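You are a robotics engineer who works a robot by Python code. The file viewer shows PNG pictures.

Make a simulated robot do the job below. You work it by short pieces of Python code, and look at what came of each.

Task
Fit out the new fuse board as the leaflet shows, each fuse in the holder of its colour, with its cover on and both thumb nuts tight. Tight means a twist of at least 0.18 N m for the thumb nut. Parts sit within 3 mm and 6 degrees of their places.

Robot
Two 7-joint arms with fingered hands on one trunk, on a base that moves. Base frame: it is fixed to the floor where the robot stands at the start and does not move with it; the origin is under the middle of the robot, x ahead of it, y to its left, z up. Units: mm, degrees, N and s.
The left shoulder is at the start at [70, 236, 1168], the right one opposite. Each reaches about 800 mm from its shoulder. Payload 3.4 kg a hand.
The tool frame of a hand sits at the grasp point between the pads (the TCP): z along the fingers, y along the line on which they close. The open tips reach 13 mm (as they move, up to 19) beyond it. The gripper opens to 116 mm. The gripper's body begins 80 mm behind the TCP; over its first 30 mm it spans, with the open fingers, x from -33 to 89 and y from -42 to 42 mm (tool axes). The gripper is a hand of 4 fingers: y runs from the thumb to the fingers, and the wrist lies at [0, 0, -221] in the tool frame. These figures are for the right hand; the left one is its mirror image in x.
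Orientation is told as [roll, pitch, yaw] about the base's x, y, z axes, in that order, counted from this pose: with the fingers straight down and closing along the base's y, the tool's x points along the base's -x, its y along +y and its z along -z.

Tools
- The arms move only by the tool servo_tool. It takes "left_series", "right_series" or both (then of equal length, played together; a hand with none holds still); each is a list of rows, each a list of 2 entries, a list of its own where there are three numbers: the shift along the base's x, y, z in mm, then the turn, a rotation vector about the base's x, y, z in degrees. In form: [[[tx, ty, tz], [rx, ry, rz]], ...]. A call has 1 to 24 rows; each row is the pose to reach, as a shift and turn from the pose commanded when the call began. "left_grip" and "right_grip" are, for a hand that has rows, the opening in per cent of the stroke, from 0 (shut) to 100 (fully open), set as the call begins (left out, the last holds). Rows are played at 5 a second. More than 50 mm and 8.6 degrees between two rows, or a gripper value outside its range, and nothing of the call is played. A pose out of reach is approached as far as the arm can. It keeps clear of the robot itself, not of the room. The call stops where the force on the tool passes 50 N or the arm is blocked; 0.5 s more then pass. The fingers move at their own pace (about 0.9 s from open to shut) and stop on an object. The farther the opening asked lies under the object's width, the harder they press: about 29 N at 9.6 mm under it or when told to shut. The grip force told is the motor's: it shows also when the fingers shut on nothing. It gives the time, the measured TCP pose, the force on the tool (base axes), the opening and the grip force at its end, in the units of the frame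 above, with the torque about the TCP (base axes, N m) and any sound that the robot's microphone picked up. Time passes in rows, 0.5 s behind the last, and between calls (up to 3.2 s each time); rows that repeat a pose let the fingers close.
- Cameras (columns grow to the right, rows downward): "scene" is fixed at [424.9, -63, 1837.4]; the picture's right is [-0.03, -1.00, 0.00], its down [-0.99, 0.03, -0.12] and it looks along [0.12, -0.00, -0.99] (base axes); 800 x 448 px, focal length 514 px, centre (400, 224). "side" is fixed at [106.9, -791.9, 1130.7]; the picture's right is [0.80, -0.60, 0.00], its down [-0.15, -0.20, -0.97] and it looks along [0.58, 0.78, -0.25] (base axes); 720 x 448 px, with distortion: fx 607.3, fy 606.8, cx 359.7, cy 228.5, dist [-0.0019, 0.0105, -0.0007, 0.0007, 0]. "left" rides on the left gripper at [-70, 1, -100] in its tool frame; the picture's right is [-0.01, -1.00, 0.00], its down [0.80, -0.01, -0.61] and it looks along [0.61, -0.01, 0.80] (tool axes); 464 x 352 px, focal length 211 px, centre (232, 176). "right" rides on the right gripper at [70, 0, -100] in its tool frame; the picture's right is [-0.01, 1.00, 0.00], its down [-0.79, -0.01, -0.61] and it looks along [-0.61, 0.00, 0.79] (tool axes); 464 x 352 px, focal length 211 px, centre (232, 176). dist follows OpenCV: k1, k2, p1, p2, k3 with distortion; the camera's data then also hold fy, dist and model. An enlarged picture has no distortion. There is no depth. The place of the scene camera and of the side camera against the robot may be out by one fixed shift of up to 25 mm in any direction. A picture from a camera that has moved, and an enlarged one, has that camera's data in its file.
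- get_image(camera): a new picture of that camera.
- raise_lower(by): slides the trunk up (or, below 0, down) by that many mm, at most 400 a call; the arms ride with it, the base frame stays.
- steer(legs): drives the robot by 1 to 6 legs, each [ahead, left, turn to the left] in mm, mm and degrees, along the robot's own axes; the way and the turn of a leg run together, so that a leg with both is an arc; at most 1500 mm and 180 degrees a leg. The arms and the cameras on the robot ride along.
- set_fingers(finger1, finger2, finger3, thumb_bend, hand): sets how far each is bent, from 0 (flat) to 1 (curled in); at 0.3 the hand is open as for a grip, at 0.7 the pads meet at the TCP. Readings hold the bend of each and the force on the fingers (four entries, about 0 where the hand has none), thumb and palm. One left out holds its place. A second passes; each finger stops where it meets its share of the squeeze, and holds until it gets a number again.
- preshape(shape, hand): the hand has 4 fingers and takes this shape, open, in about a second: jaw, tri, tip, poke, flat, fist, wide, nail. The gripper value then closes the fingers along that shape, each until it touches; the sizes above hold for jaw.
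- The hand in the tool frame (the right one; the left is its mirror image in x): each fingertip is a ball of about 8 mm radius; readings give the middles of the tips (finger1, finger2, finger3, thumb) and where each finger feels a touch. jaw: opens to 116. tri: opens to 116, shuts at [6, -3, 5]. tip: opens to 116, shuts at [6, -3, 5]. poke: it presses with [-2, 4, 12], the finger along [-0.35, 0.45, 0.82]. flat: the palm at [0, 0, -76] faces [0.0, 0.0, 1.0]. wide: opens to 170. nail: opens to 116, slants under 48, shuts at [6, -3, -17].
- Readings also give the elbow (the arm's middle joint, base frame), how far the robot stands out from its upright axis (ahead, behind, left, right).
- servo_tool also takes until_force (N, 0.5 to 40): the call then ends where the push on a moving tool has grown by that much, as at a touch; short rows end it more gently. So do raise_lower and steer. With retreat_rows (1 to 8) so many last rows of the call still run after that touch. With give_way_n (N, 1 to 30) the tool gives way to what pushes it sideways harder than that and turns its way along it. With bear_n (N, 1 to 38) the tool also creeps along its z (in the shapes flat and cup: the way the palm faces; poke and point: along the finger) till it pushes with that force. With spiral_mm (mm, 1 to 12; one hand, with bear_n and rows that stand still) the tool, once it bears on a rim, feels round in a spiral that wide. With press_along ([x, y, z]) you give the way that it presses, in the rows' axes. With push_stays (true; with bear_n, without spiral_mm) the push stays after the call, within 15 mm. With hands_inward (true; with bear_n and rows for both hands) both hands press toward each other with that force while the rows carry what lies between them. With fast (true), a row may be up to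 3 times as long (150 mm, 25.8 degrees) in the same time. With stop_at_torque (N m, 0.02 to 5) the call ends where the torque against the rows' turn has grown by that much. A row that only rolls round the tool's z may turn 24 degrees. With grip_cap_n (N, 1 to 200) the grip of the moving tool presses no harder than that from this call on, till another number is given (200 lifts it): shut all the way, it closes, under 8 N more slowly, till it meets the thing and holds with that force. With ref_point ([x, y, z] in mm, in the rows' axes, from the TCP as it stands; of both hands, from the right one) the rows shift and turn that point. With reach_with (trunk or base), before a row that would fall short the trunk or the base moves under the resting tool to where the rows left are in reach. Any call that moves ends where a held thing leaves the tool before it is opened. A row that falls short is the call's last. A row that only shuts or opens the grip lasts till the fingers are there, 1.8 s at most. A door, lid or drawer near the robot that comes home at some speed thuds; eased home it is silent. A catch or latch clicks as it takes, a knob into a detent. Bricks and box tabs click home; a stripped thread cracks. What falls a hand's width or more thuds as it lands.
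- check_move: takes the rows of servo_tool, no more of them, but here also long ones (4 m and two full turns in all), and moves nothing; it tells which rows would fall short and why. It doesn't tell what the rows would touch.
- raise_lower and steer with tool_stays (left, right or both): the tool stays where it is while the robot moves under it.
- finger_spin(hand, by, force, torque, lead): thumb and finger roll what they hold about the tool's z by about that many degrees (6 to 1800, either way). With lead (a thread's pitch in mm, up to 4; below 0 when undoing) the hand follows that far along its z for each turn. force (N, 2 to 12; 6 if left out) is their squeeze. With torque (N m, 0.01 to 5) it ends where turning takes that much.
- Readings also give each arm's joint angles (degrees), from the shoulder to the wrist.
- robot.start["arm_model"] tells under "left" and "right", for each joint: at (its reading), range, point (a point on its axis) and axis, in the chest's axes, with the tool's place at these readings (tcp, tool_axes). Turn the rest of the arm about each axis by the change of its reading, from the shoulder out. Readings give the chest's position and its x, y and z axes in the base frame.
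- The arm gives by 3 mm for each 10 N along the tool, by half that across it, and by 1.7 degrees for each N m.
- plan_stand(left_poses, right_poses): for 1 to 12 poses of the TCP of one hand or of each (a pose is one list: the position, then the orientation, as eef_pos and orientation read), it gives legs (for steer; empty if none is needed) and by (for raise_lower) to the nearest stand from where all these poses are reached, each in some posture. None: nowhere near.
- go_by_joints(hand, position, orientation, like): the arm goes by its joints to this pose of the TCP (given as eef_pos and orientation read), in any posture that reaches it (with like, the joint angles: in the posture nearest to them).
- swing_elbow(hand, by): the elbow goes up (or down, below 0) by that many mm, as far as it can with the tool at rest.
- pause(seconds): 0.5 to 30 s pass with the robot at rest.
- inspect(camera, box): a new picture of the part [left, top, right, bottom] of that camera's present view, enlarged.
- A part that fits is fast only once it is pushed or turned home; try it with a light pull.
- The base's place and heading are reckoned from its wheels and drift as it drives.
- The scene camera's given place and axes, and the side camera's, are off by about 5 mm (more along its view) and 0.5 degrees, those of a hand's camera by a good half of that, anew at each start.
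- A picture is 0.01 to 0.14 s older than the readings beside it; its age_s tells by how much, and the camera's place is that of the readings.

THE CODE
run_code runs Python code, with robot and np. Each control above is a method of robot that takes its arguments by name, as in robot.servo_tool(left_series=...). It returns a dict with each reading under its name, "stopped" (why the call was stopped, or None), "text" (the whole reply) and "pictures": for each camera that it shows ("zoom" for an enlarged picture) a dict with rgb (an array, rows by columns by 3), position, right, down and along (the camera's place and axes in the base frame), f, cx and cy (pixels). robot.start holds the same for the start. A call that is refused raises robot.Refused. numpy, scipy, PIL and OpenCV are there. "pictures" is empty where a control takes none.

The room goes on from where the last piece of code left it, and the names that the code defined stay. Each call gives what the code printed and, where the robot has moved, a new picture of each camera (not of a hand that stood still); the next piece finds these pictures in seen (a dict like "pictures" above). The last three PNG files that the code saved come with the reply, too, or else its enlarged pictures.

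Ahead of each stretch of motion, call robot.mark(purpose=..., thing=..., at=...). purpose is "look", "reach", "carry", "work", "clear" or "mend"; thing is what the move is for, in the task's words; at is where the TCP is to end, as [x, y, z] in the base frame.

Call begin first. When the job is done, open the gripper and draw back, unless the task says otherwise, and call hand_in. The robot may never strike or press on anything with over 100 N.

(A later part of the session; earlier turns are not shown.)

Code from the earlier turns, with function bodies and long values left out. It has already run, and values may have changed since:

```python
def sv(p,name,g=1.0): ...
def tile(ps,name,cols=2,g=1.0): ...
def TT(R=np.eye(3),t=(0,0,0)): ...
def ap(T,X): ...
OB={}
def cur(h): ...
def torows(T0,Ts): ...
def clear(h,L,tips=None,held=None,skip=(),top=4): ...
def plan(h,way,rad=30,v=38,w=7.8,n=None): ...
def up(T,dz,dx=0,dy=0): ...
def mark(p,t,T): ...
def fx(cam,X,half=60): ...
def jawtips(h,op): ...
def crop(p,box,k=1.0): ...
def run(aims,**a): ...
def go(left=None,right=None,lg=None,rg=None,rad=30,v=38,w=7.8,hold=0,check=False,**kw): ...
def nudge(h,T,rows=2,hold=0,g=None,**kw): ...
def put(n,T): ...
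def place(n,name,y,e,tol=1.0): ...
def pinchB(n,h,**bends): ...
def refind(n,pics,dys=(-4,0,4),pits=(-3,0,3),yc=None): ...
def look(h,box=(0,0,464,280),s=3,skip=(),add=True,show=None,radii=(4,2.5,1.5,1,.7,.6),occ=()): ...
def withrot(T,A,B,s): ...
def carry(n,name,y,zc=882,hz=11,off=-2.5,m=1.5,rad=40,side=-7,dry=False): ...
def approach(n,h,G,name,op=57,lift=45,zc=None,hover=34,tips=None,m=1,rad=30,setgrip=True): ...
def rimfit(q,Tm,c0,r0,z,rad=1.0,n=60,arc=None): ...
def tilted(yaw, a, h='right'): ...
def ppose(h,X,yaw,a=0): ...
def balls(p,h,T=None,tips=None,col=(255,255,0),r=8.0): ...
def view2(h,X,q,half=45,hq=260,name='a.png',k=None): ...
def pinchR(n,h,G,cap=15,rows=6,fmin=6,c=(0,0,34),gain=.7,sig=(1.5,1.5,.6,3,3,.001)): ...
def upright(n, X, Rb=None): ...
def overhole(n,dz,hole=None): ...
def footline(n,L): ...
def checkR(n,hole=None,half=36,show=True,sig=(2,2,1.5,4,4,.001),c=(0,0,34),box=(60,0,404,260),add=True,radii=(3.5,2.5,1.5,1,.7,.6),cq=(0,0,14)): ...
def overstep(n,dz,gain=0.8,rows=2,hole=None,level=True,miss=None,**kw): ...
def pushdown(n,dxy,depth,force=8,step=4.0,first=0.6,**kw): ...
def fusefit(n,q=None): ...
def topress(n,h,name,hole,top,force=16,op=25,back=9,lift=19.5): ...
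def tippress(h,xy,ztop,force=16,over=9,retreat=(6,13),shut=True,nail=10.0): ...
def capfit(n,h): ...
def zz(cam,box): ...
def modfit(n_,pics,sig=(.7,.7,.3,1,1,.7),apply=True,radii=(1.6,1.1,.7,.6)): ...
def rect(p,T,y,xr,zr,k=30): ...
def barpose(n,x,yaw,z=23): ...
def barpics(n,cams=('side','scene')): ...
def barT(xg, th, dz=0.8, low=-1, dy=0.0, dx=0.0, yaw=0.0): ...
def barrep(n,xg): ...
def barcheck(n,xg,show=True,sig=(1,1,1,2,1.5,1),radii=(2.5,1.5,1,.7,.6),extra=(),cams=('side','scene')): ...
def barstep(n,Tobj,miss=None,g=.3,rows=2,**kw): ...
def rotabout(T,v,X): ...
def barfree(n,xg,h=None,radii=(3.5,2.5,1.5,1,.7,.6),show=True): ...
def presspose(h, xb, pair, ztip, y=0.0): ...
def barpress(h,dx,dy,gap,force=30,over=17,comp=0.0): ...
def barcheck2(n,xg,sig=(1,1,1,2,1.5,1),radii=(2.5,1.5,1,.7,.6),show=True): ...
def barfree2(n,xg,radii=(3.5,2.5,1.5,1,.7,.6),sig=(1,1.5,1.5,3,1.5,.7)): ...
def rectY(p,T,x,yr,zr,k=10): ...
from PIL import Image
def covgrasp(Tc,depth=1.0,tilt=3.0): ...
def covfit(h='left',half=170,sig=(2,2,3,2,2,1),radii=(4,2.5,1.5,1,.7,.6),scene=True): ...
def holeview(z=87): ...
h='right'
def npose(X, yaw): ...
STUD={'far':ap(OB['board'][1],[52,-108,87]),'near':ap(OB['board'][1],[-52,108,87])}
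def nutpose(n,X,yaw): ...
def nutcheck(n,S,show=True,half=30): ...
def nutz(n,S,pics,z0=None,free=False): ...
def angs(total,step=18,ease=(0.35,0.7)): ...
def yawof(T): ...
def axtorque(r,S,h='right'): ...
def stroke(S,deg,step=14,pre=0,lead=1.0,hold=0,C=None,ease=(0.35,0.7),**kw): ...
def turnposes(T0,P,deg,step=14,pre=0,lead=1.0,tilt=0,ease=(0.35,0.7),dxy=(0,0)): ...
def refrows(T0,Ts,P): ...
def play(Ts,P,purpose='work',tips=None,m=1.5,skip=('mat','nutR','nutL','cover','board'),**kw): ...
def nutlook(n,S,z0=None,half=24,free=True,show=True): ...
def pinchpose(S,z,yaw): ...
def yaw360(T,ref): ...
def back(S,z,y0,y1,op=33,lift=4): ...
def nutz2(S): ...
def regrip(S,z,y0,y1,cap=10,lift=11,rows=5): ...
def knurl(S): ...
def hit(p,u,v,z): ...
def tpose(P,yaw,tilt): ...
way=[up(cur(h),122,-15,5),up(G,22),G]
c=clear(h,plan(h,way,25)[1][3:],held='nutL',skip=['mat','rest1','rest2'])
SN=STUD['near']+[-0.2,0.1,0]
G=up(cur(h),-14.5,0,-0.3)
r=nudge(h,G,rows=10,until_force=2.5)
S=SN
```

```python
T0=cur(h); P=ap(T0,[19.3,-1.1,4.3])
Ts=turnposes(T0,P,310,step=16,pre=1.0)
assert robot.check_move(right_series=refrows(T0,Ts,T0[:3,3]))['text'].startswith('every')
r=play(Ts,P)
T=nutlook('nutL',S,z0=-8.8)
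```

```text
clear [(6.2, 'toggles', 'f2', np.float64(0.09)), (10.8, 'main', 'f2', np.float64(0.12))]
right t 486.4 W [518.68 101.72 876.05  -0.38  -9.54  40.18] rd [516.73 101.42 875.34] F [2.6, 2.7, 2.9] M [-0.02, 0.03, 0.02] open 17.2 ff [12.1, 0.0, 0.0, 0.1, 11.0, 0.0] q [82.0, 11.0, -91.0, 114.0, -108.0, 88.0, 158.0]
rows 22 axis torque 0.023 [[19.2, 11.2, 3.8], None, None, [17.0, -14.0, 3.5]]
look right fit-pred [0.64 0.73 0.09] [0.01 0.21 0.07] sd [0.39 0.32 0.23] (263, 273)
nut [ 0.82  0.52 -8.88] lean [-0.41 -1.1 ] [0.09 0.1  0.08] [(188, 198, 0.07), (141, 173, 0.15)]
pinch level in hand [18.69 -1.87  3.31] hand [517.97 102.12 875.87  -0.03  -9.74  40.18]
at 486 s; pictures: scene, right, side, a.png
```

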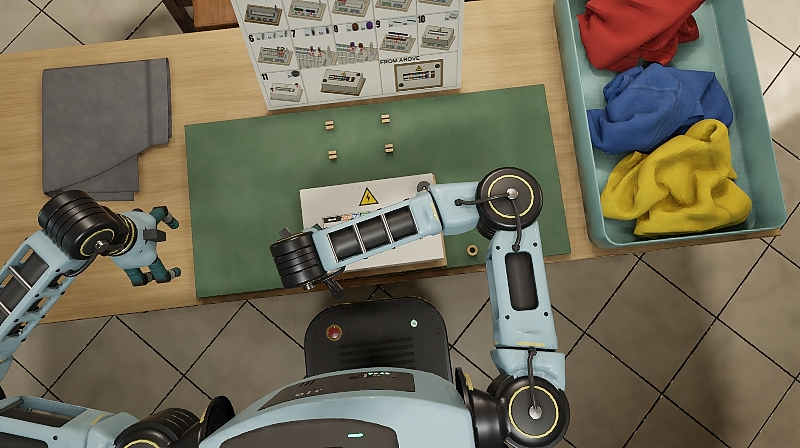

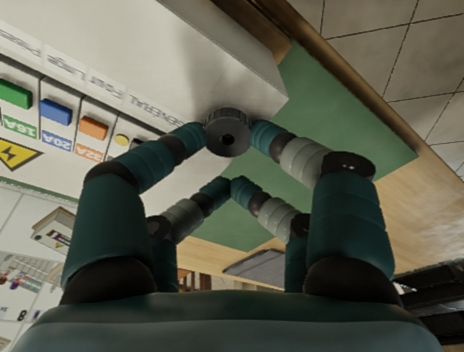

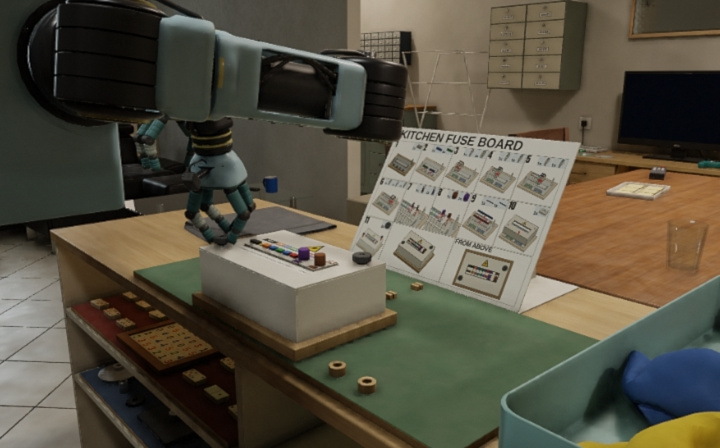

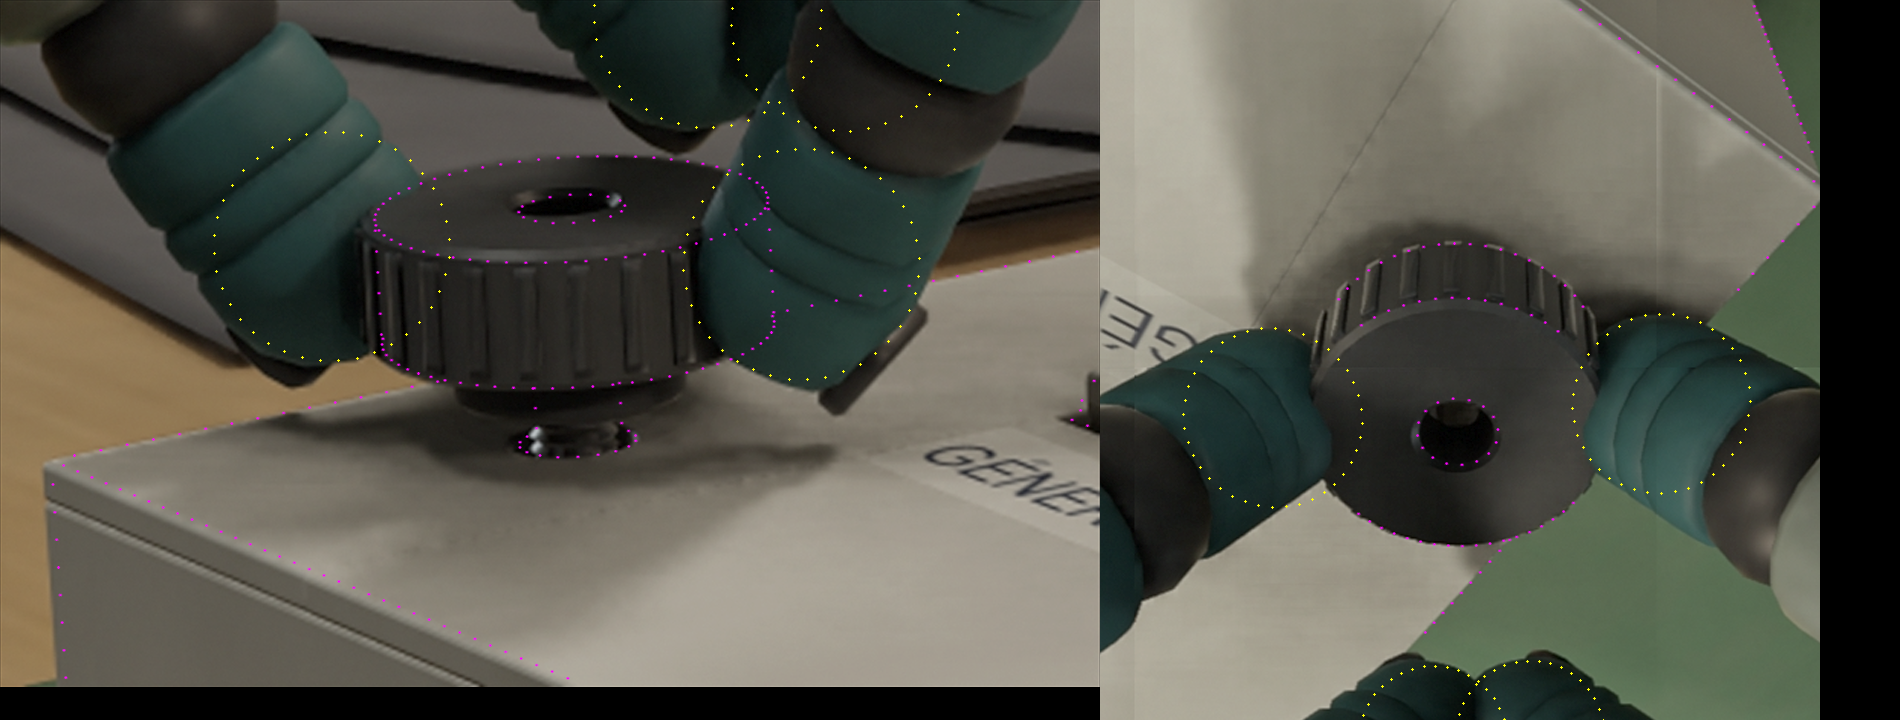

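```python
put('nutL',OB['nutL'][1]); S2=S+[0.7,0.4,0]; TILT=10
zn=S[2]-8.9; yy=40
for k in range(3):
    P=regrip(S2,zn+10.6,yy,355,lift=6)
    T0=cur(h); Ts=turnposes(T0,P,yaw360(T0,355)-37,step=17,pre=0.0); yy=37
    r=play(Ts,P,m=2.5); zn-=0.88
    T=nutlook('nutL',S,z0=zn-S[2])
    if abs(axtorque(r,P))>0.1 or abs(T[2,3]-zn)>0.7: print('check'); break
```

```text
clear [(5.5, 'toggles', 'f3', np.float64(1.0)), (8.4, 'main', 'f4', np.float64(0.13))]
right t 491.2 W [523.3   87.68 877.97  -0.   -10.    -5.  ] rd [523.83  86.33 878.44] F [0.0, 0.9, 0.0] M [0.04, 0.03, -0.02] open 33.5 ff [0.0, 0.0, 0.0, 0.0, 0.0, 0.1] q [92.0, 7.0, -98.0, 112.0, -101.0, 87.0, -155.0]
rows 16 axis torque -0.004 None
look right fit-pred [ 0.83 -0.65  0.58] [-0.03  0.22 -0.04] sd [0.15 0.15 0.12] (569, 712)
err [-2.15  1.22  0.3 ] [ 0.44  0.24 -0.23]
right t 492.8 W [523.84  87.37 877.9   -0.43 -10.28  -4.7 ] rd [523.43  86.53 878.74] F [-0.02, 0.09, 0.42] M [0.01, 0.02, 0.0] open 15.2 ff [0.5, 0.0, 0.0, 0.1, 0.1, 0.0] q [92.0, 7.0, -98.0, 112.0, -101.0, 87.0, -155.0]
clear [(5.0, 'toggles', 'f3', np.float64(0.05)), (8.7, 'main', 'f1', np.float64(0.35))]
right t 497.7 W [519.81  99.95 877.09  -0.43 -10.28  37.08] rd [517.93  99.82 875.84] F [5.0, -1.1, 0.5] M [-0.02, -0.05, 0.13] open 14.7 ff [6.2, 0.1, 0.0, 0.1, 10.6, 0.0] q [80.0, 10.0, -90.0, 114.0, -110.0, 90.0, 161.0]
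rows 21 axis torque 0.061 [[19.0, 11.8, 3.8], None, None, [18.1, -13.3, 3.3]]
look right fit-pred [ 0.86 -0.36  0.97] [-0.01  0.27 -0.02] sd [0.35 0.26 0.22] (299, 338)
nut [ 0.97  0.58 -9.81] lean [-0.68 -0.83] [0.09 0.1  0.08] [(199, 207, 0.08), (161, 192, 0.16)]
pinch level in hand [18.95 -1.27  4.94] hand [519.04 100.95 876.82   0.03 -10.44  36.98]
clear [(4.7, 'toggles', 'f3', np.float64(1.0)), (8.5, 'main', 'f4', np.float64(0.15))]
right t 502.9 W [523.3   87.68 877.09  -0.   -10.    -5.  ] rd [521.23  87.42 875.94] F [0.6, 0.5, 0.2] M [0.01, 0.04, 0.03] open 33.7 ff [0.0, 0.0, 0.0, 0.0, 0.0, 0.1] q [91.0, 6.0, -97.0, 111.0, -100.0, 88.0, -155.0]
rows 16 axis torque 0.04 None
look right fit-pred [0.63 0.79 0.21] [0.02 0.36 0.03] sd [0.15 0.15 0.12] (563, 738)
err [ 0.72 -0.82  0.21] [ 0.5  -0.53 -0.07]
right t 505.0 W [523.12  87.88 877.04  -0.55  -9.52  -4.84] rd [521.93  86.93 876.74] F [-0.06, 0.13, 0.28] M [0.06, -0.03, 0.02] open 14.5 ff [6.8, 0.0, 0.1, 0.1, 6.4, 0.1] q [91.0, 7.0, -97.0, 111.0, -100.0, 88.0, -155.0]
clear [(4.9, 'toggles', 'f2', np.float64(0.11)), (9.0, 'main', 'f2', np.float64(0.13))]
right t 509.8 W [519.78  99.99 876.21  -0.55  -9.52  37.09] rd [519.63  99.63 877.74] F [-0.9, 1.6, -0.7] M [0.0, 0.0, 0.01] open 13.8 ff [9.4, 0.0, 0.1, 0.1, 7.5, 0.1] q [80.0, 11.0, -88.0, 114.0, -109.0, 91.0, 161.0]
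rows 21 axis torque 0.043 [[19.1, 12.8, 3.1], None, None, [19.1, -12.1, 3.6]]
look right fit-pred [ 0.83  0.14 -0.49] [-0.01  0.16  0.02] sd [0.36 0.27 0.22] (293, 345)
nut [  0.94   0.57 -10.7 ] lean [-0.65 -0.84] [0.08 0.1  0.08] [(193, 208, 0.09), (163, 197, 0.17)]
pinch level in hand [19.1  -0.03  6.05] hand [519.82  99.96 876.86  -0.04  -9.79  36.84]
clear [(3.8, 'toggles', 'f3', np.float64(1.0)), (7.9, 'main', 'f4', np.float64(0.15))]
right t 514.4 W [523.3   87.68 876.21   0.   -10.    -5.  ] rd [521.63  84.93 876.64] F [-0.1, 0.5, -0.3] M [-0.01, 0.03, -0.02] open 32.6 ff [0.1, 0.1, 0.0, 0.0, 0.0, 0.0] q [91.0, 7.0, -97.0, 112.0, -101.0, 88.0, -155.0]
rows 16 axis torque -0.011 None
look right fit-pred [0.66 0.13 1.5 ] [-0.03  0.29 -0.01] sd [0.15 0.15 0.12] (572, 730)
err [-0.81  1.45  0.08] [ 0.47 -0.2  -0.15]
right t 515.9 W [523.51  87.32 876.19  -0.49  -9.84  -4.77] rd [522.43  86.23 877.14] F [0.17, -0.17, 0.15] M [0.03, 0.0, 0.0] open 12.5 ff [1.3, 0.0, 0.1, 0.0, 0.8, 0.0] q [91.0, 7.0, -97.0, 111.0, -101.0, 88.0, -155.0]
clear [(2.5, 'toggles', 'f3', np.float64(0.05)), (7.1, 'main', 'f3', np.float64(0.08))]
Traceback (most recent call last):
  File "code223", line 6, in <module>
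    r=play(Ts,P,m=2.5); zn-=0.88
  File "code207", line 20, in play
    c=clear(h,L,tips=tips,skip=list(skip)); print('clear',c[:2]); assert c[0][0]>m
                                                                         ^^^^^^^^^
AssertionError
at 516 s; pictures: scene, right, side, a.png
```

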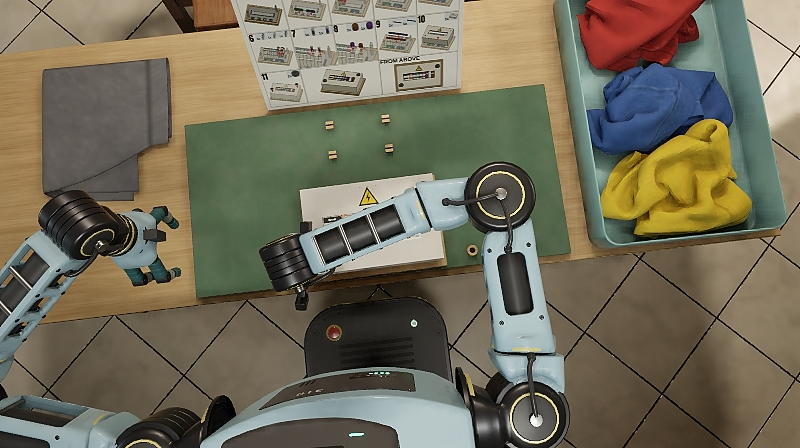

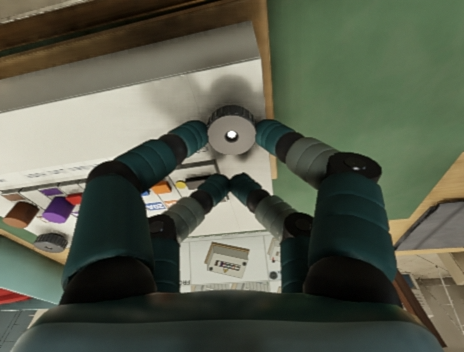

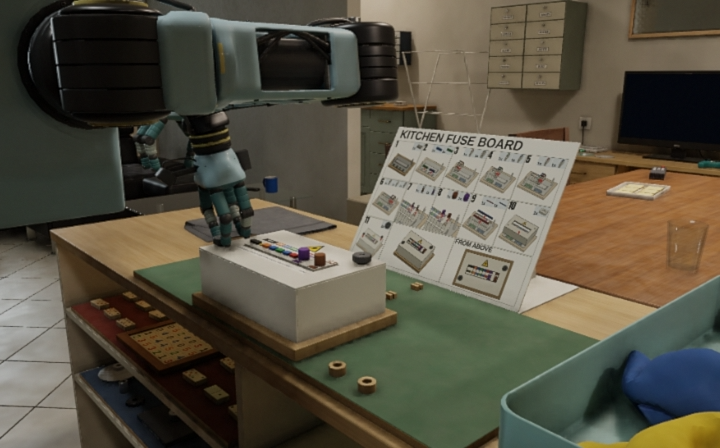

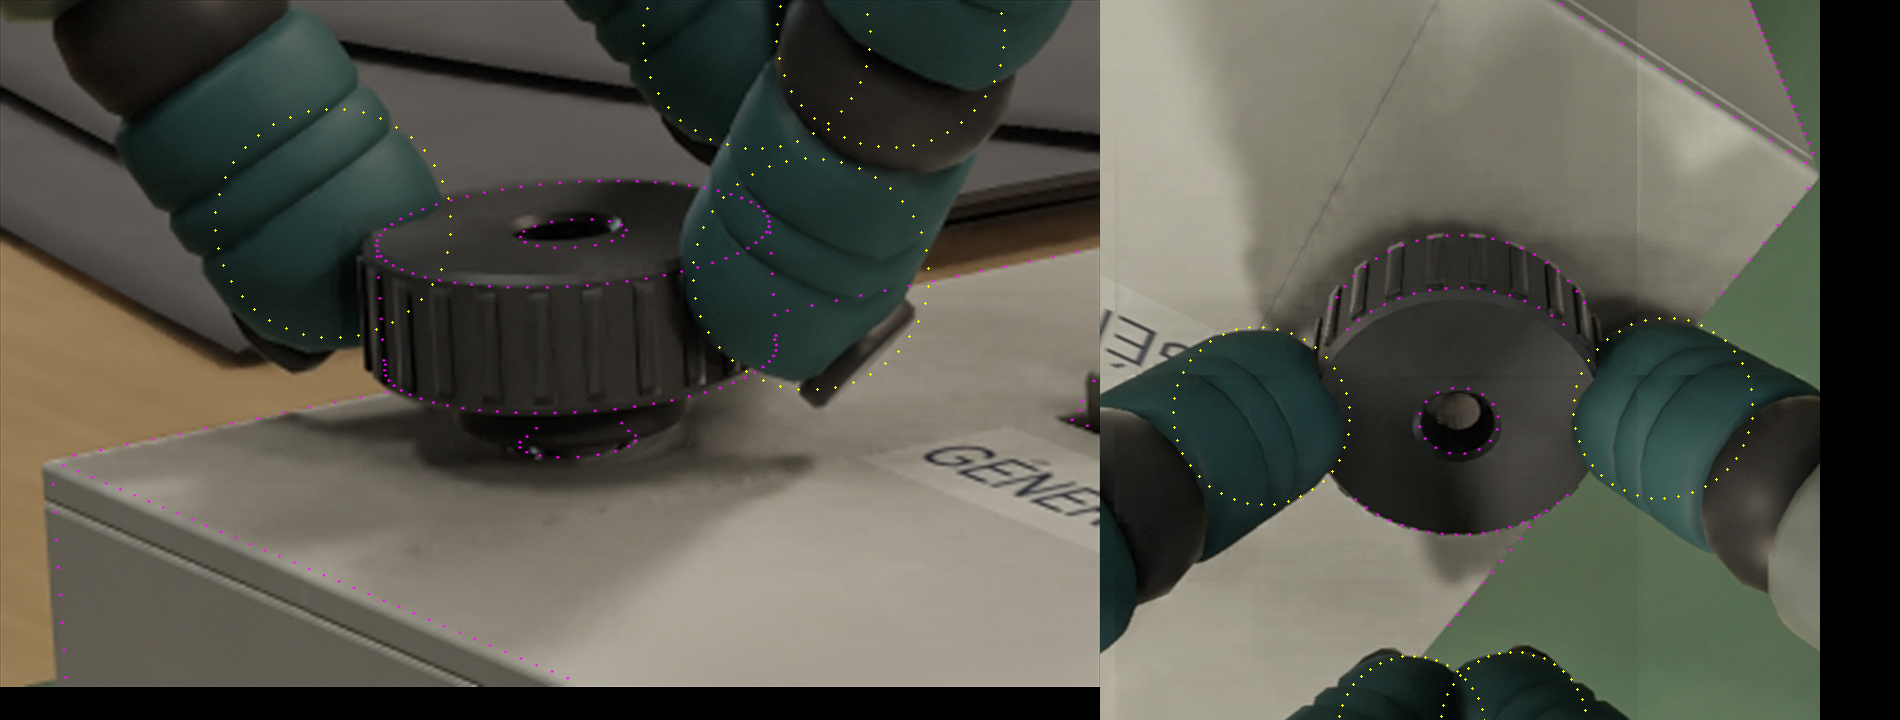

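```python
T0=cur(h); Tt=rotabout(T0,T0[:3,1]*(-3),P)
Ts=[rotabout(rotabout(T0,T0[:3,1]*(-2),P),[0,0,-0.5],P)]+turnposes(Tt,P,yaw360(T0,355)-37,step=17,pre=0.0,ease=(0.25,0.65))
assert robot.check_move(right_series=refrows(T0,Ts,T0[:3,3]))['text'].startswith('every')
r=play(Ts,P,m=2.4); zn-=0.88; TILT=13
T=nutlook('nutL',S,z0=zn-S[2])
```

```text
clear [(4.1, 'toggles', 'f3', np.float64(0.0)), (8.1, 'main', 'f1', np.float64(0.38))]
right t 520.9 W [519.44  99.71 876.25  -0.49 -12.84  37.11] rd [518.93  98.92 875.64] F [3.9, -0.9, 0.9] M [0.01, -0.02, 0.11] open 14.8 ff [8.1, 0.0, 0.0, 0.1, 11.0, 0.1] q [77.0, 11.0, -88.0, 117.0, -114.0, 91.0, 162.0]
rows 22 axis torque 0.057 [[19.7, 11.8, 3.8], None, None, [17.9, -12.8, 4.0]]
look right fit-pred [1.65 1.74 0.01] [0.05 0.19 0.04] sd [0.36 0.26 0.22] (294, 324)
nut [  0.98   0.57 -11.64] lean [-0.42 -0.96] [0.1  0.11 0.09] [(184, 199, 0.07), (143, 174, 0.15)]
pinch level in hand [18.71 -0.67  4.64] hand [519.04 100.06 875.48  -0.09 -13.15  36.73]
at 521 s; pictures: scene, right, side, a.png
```

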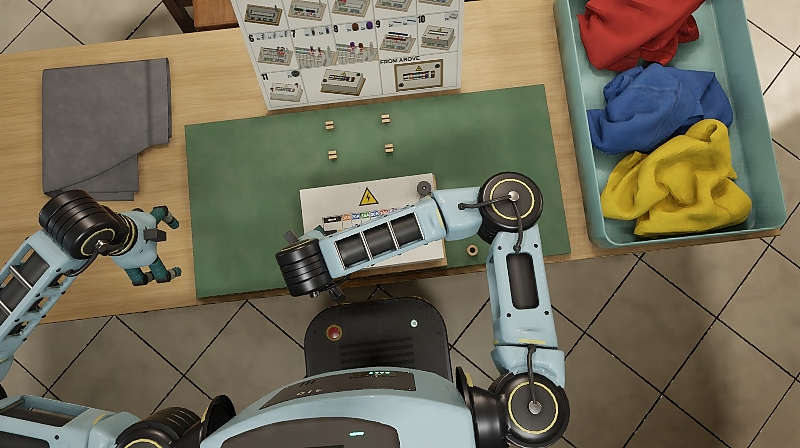

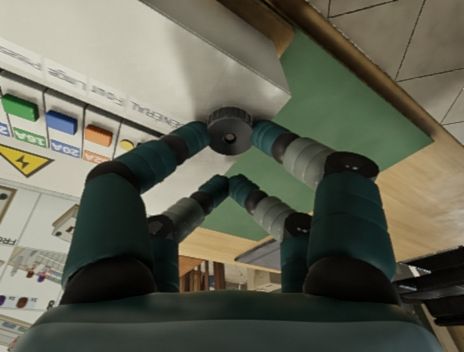

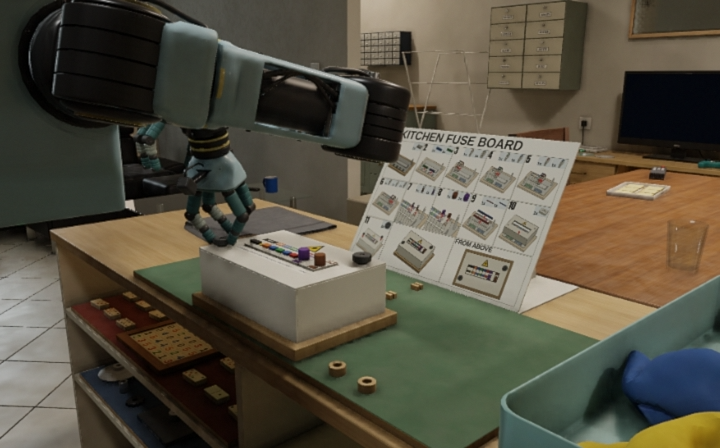

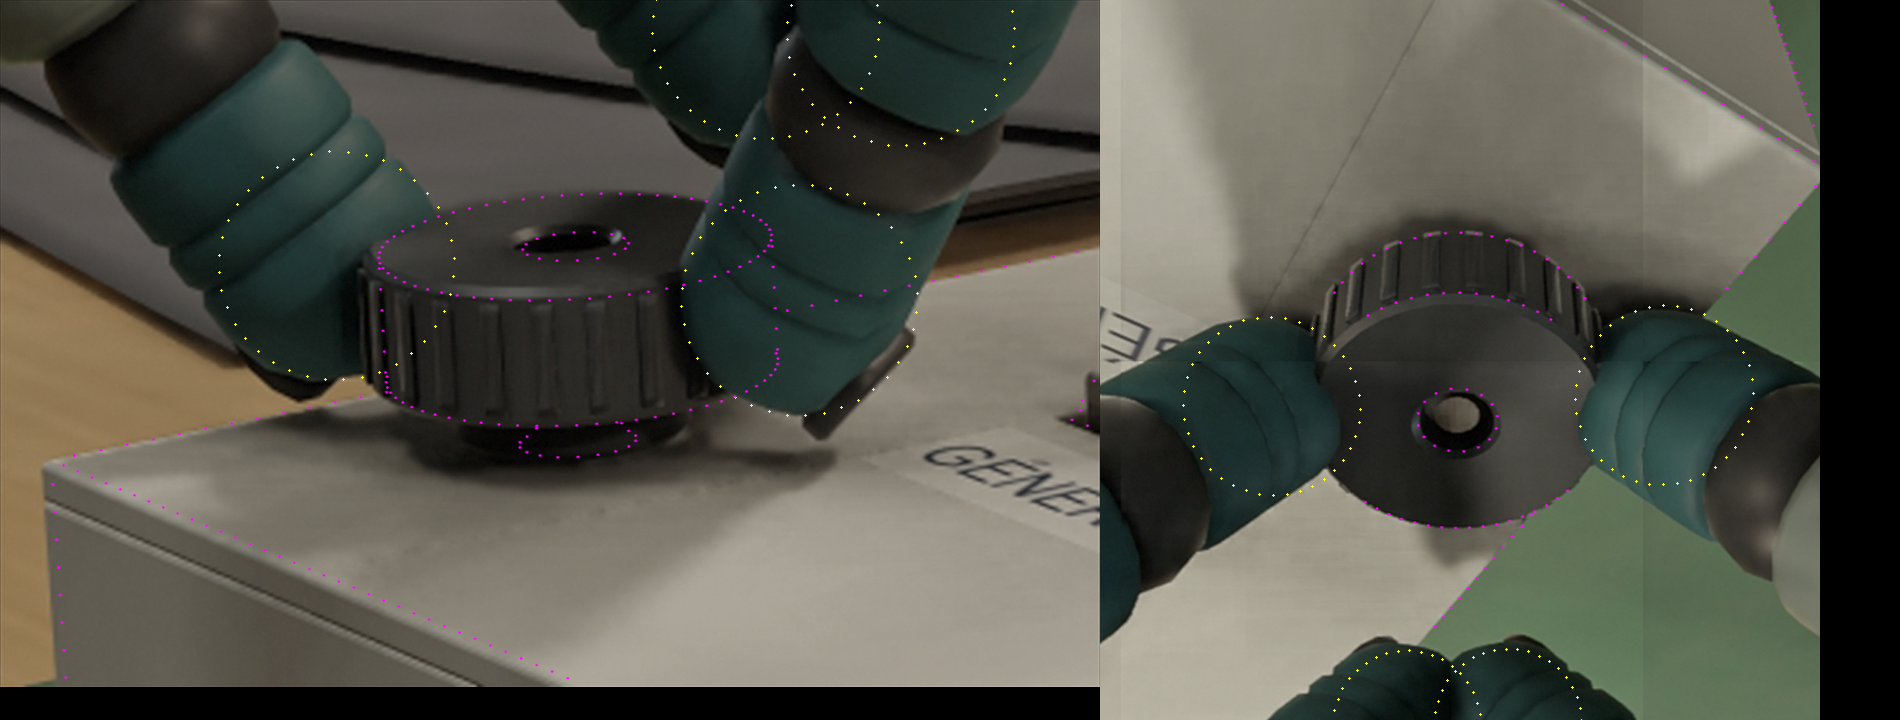

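```python
zn=S[2]-11.6; S2=S+[0.95,0.5,0]
P=regrip(S2,zn+11.7,37,355,cap=17,lift=6,rows=6)
T0=cur(h); Ts=turnposes(T0,P,170,step=17,pre=0.0,lead=0.6)
r=play(Ts,P,stop_at_torque=0.17,m=2.5)
if not r['stopped']:
    T0=cur(h); Ts=turnposes(T0,P,yaw360(T0,185)-36,step=8.2,pre=0.0,lead=0.6,ease=(0.6,))
    r=play(Ts,P,stop_at_torque=0.2)
T=nutlook('nutL',S,z0=-12.4)
```

```text
clear [(5.9, 'toggles', 'f3', np.float64(1.0)), (6.7, 'main', 'f4', np.float64(0.15))]
right t 526.1 W [523.12  87.82 877.3    0.   -13.    -5.  ] rd [523.63  88.23 878.24] F [0.0, -0.3, 0.8] M [-0.01, 0.02, -0.07] open 34.1 ff [0.0, 0.0, 0.0, 0.0, 0.1, 0.0] q [93.0, 6.0, -98.0, 113.0, -102.0, 87.0, -153.0]
rows 16 axis torque -0.075 None
look right fit-pred [1.56 0.61 0.19] [ 0.05  0.2  -0.11] sd [0.15 0.16 0.13] (533, 692)
err [-1.39  0.18 -0.35] [ 0.25 -0.09 -0.28]
right t 528.0 W [523.47  87.77 877.39  -0.26 -12.93  -4.66] rd [522.73  87.03 877.74] F [0.07, 0.3, 0.11] M [0.01, 0.0, -0.05] open 15.0 ff [12.5, 0.0, 0.1, 0.1, 11.5, 0.1] q [93.0, 6.0, -98.0, 113.0, -102.0, 87.0, -152.0]
clear [(6.3, 'toggles', 'f2', np.float64(0.2)), (10.7, 'main', 'f1', np.float64(0.63))]
right t 531.0 W [ 488.34   87.82  877.01   -0.26  -12.93 -174.66] rd [487.73  87.02 877.83] F [2.4, 1.4, 0.3] M [0.04, 0.03, 0.02] open 15.1 ff [14.5, 0.0, 0.0, 0.1, 17.2, 0.0] q [84.0, 9.0, -91.0, 103.0, -83.0, 88.0, 4.0]
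rows 12 axis torque -0.001 [[18.5, 12.1, 3.5], None, None, [18.2, -13.1, 3.9]]
clear [(11.0, 'main', 'f4', np.float64(0.81)), (13.6, 'toggles', 'f4', np.float64(0.76))]
right t 535.2 W [511.38 102.92 876.56  -0.2  -13.    61.68] rd [512.73 103.92 877.43] F [-0.3, 0.9, 0.8] M [0.0, 0.03, 0.15] open 15.0 ff [17.5, 0.0, 0.0, 0.0, 17.5, 0.0] q [84.0, 14.0, -92.0, 117.0, -106.0, 80.0, 137.0]
   >> stopped in row 17 (right hand): the torque grew by the amount asked; the commanded pose is now the measured one
rows 20 axis torque 0.159 [[18.0, 12.6, 4.0], None, None, [18.1, -12.8, 4.0]]
look right fit-pred [1.32 1.56 0.27] [ 0.1   0.28 -0.14] sd [0.31 0.32 0.2 ] (301, 322)
nut [  0.75   0.93 -12.38] lean [-0.45 -1.04] [0.09 0.1  0.08] [(187, 204, 0.09), (201, 228, 0.15)]
pinch level in hand [18.57 -0.76  6.89] hand [512.7  104.48 876.84   0.1  -12.95  61.47]
at 535 s; pictures: scene, right, side, a.png
```

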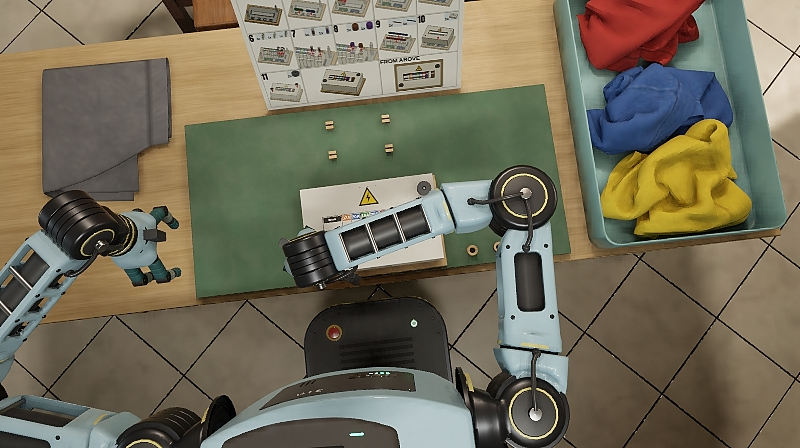

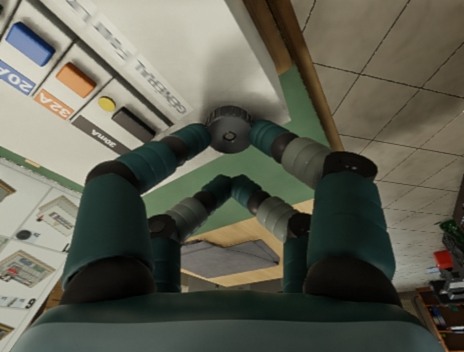

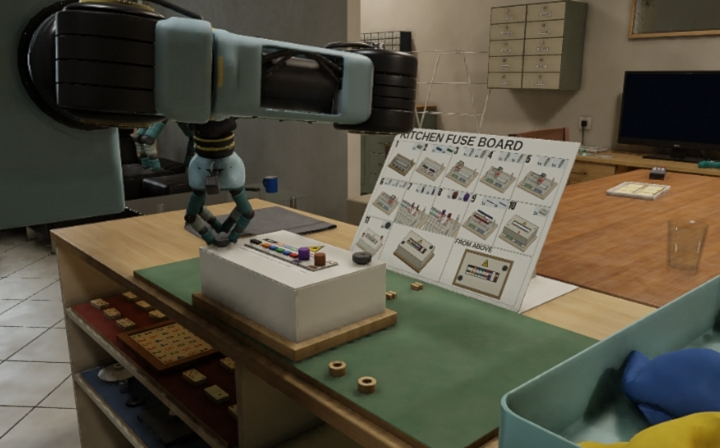

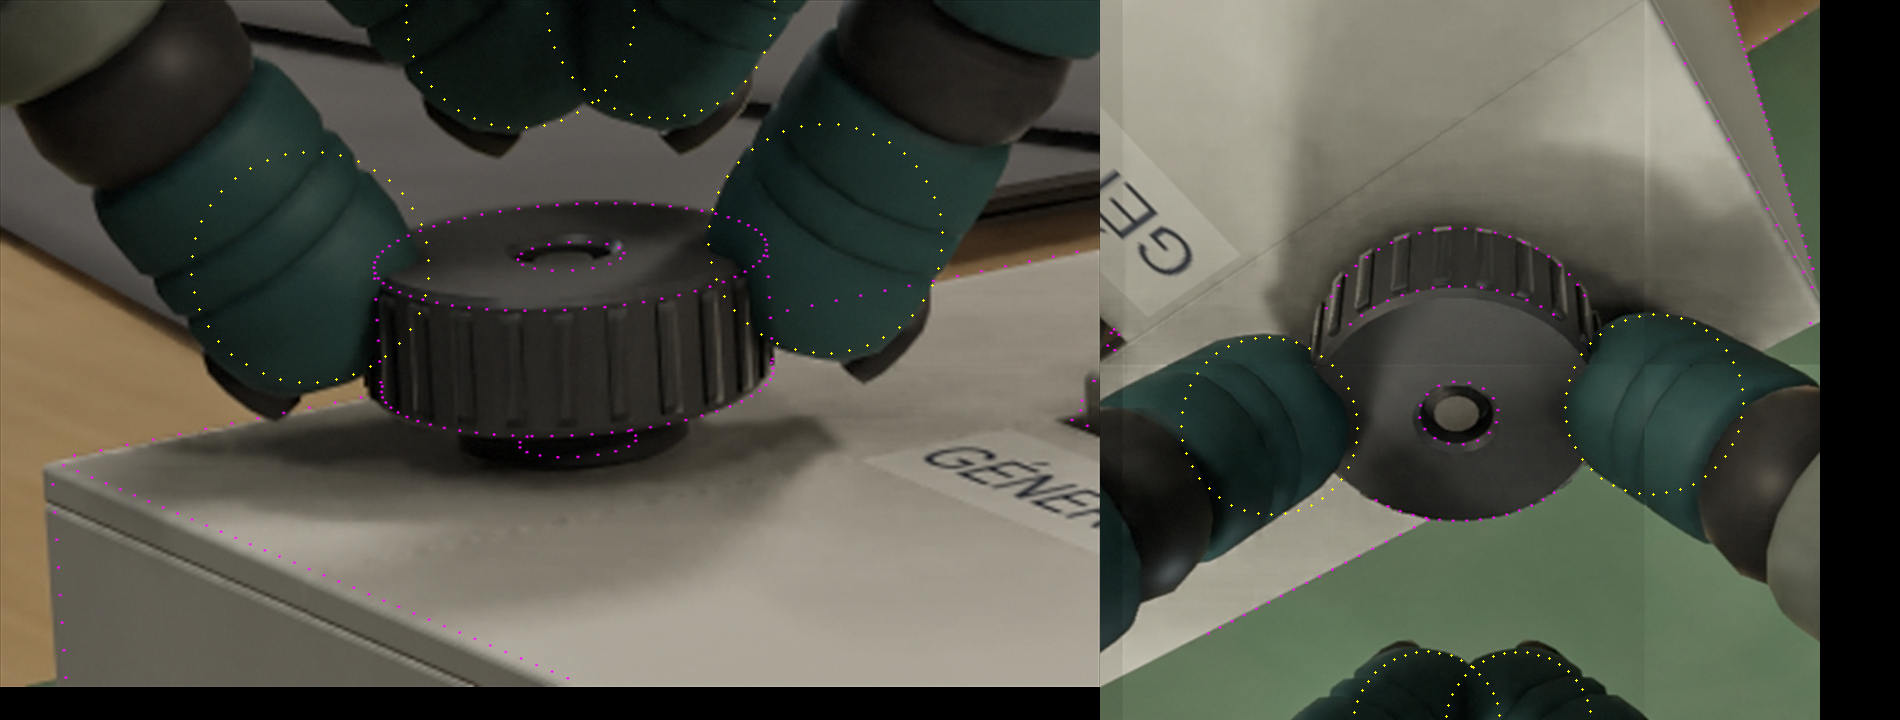

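```python
k0=knurl(S); y0=yaw360(cur(h),60)
T0=cur(h); P=ap(T0,[18.6,-0.7,4.5])
Ts=turnposes(T0,P,16,step=2,pre=0.0,lead=0,ease=())
r=play(Ts,P,stop_at_torque=0.125)
print(y0,yaw360(cur(h),60))
k1=knurl(S); tile([k0,k1],'a.png',g=.55)
```

```text
clear [(12.1, 'main', 'f4', np.float64(0.13)), (15.0, 'toggles', 'f4', np.float64(0.0))]
right t 536.7 W [513.88 102.62 876.18  -0.08 -13.21  56.76] rd [514.53 103.72 876.74] F [0.4, 0.7, 0.7] M [0.01, 0.02, 0.3] open 15.0 ff [18.7, 0.0, 0.1, 0.1, 18.8, 0.0] q [84.0, 14.0, -92.0, 118.0, -107.0, 81.0, 143.0]
   >> stopped in row 4 (right hand): the torque grew by the amount asked; the commanded pose is now the measured one
rows 8 axis torque 0.301 [[17.1, 13.4, 4.8], None, None, [19.3, -12.8, 3.6]]
61.4957678018831 56.73938008012397
at 537 s; pictures: scene, right, side, a.png
```

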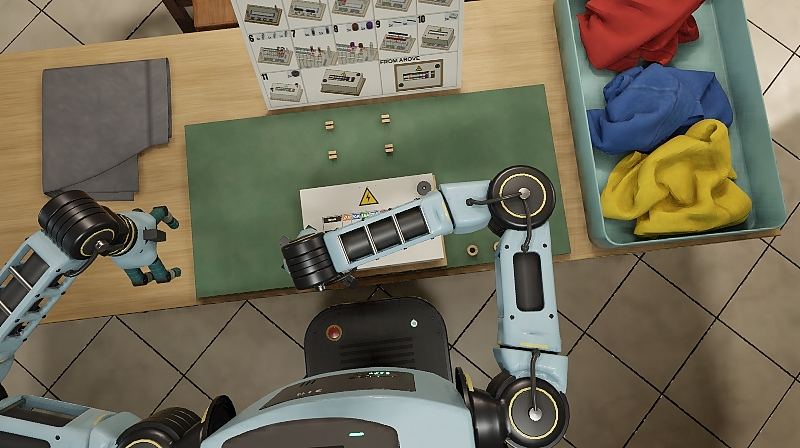

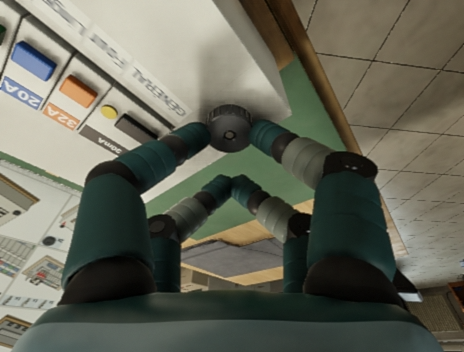

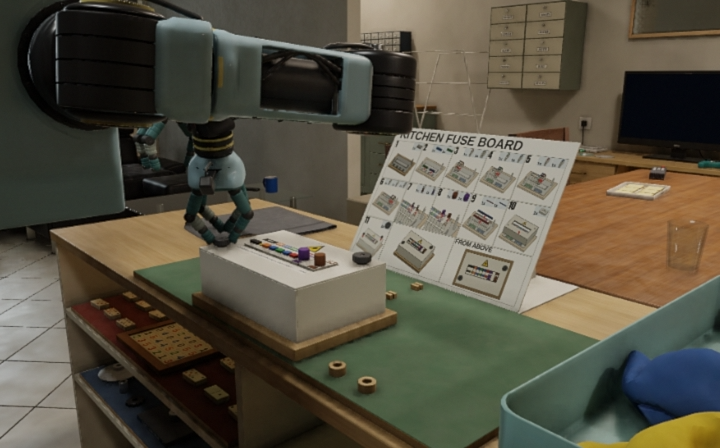

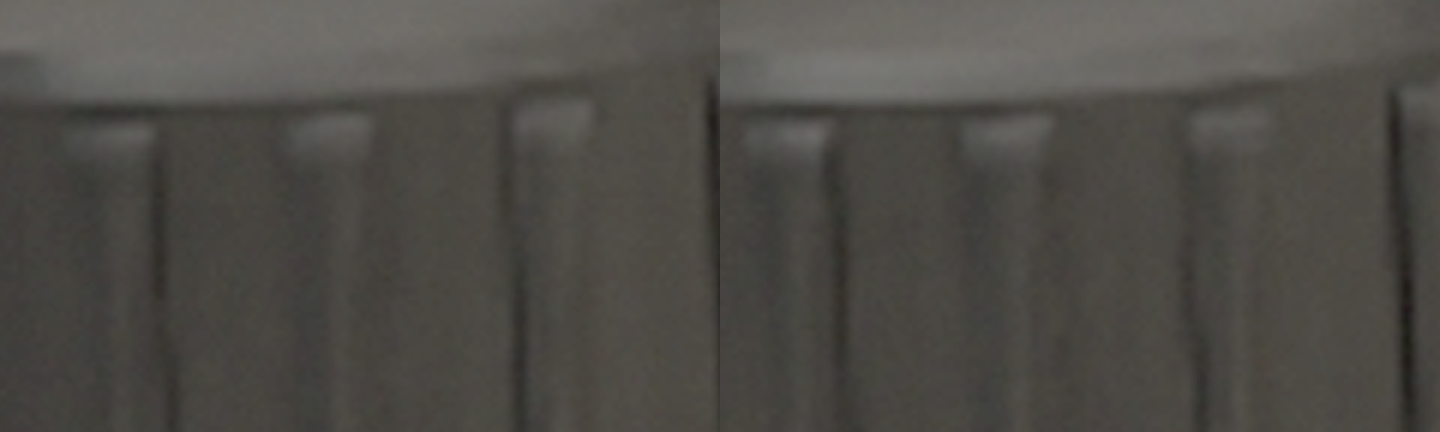

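```python
OB['nutL'][1]=TT(t=S+[0,0,-12.4])
T0=cur(h); PR=tpose([520,-320,960],57,0)
way=[up(T0,70),PR]
_,L,Ts,n=plan(h,way,30,38); Ts=[T0]+list(Ts)
c=clear(h,L[int(len(L)*.08):],tips=jawtips(h,50),skip=['mat']); print(c); assert c[0][0]>4
rows=torows(T0,Ts); assert robot.check_move(right_series=rows)['text'].startswith('every')
mark('clear','thumb nut',PR)
r=run({h:PR},right_series=rows,right_grip=50/1.16)
p=fx('scene',ap(OB['board'][1],[0,0,77]),150); sv(crop(p,(0,0)+p['rgb'].shape[1::-1],1500/p['rgb'].shape[1]),'a.png',.9)
p=fx('side',ap(OB['board'][1],[0,0,45]),170); sv(crop(p,(0,0)+p['rgb'].shape[1::-1],1500/p['rgb'].shape[1]),'b.png',.8)
z=robot.inspect(camera='scene',box=[372,52,452,97])['pictures']['zoom']['rgb']; Image.fromarray(z).resize((1500,840),Image.LANCZOS).save('c.png')
```

```text
[(7.7, 'toggles', 'f4', np.float64(0.0)), (8.1, 'main', 'f4', np.float64(0.0)), (10.2, 'cover', 'f1', np.float64(0.0)), (12.3, 'nutL', 'f1', np.float64(0.0))]
right t 541.8 W [ 530.35 -304.07  964.7     0.      0.     57.  ] rd [ 528.56 -303.46  967.  ] F [0.7, 0.0, -0.3] M [-0.02, 0.0, 0.0] open 50.6 ff [0.0, 0.0, 0.0, 0.0, 0.0, 0.0] q [83.0, 98.0, -70.0, 137.0, -80.0, 98.0, 79.0]
at 542 s; pictures: scene, right, side, a.png, b.png, c.png
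```

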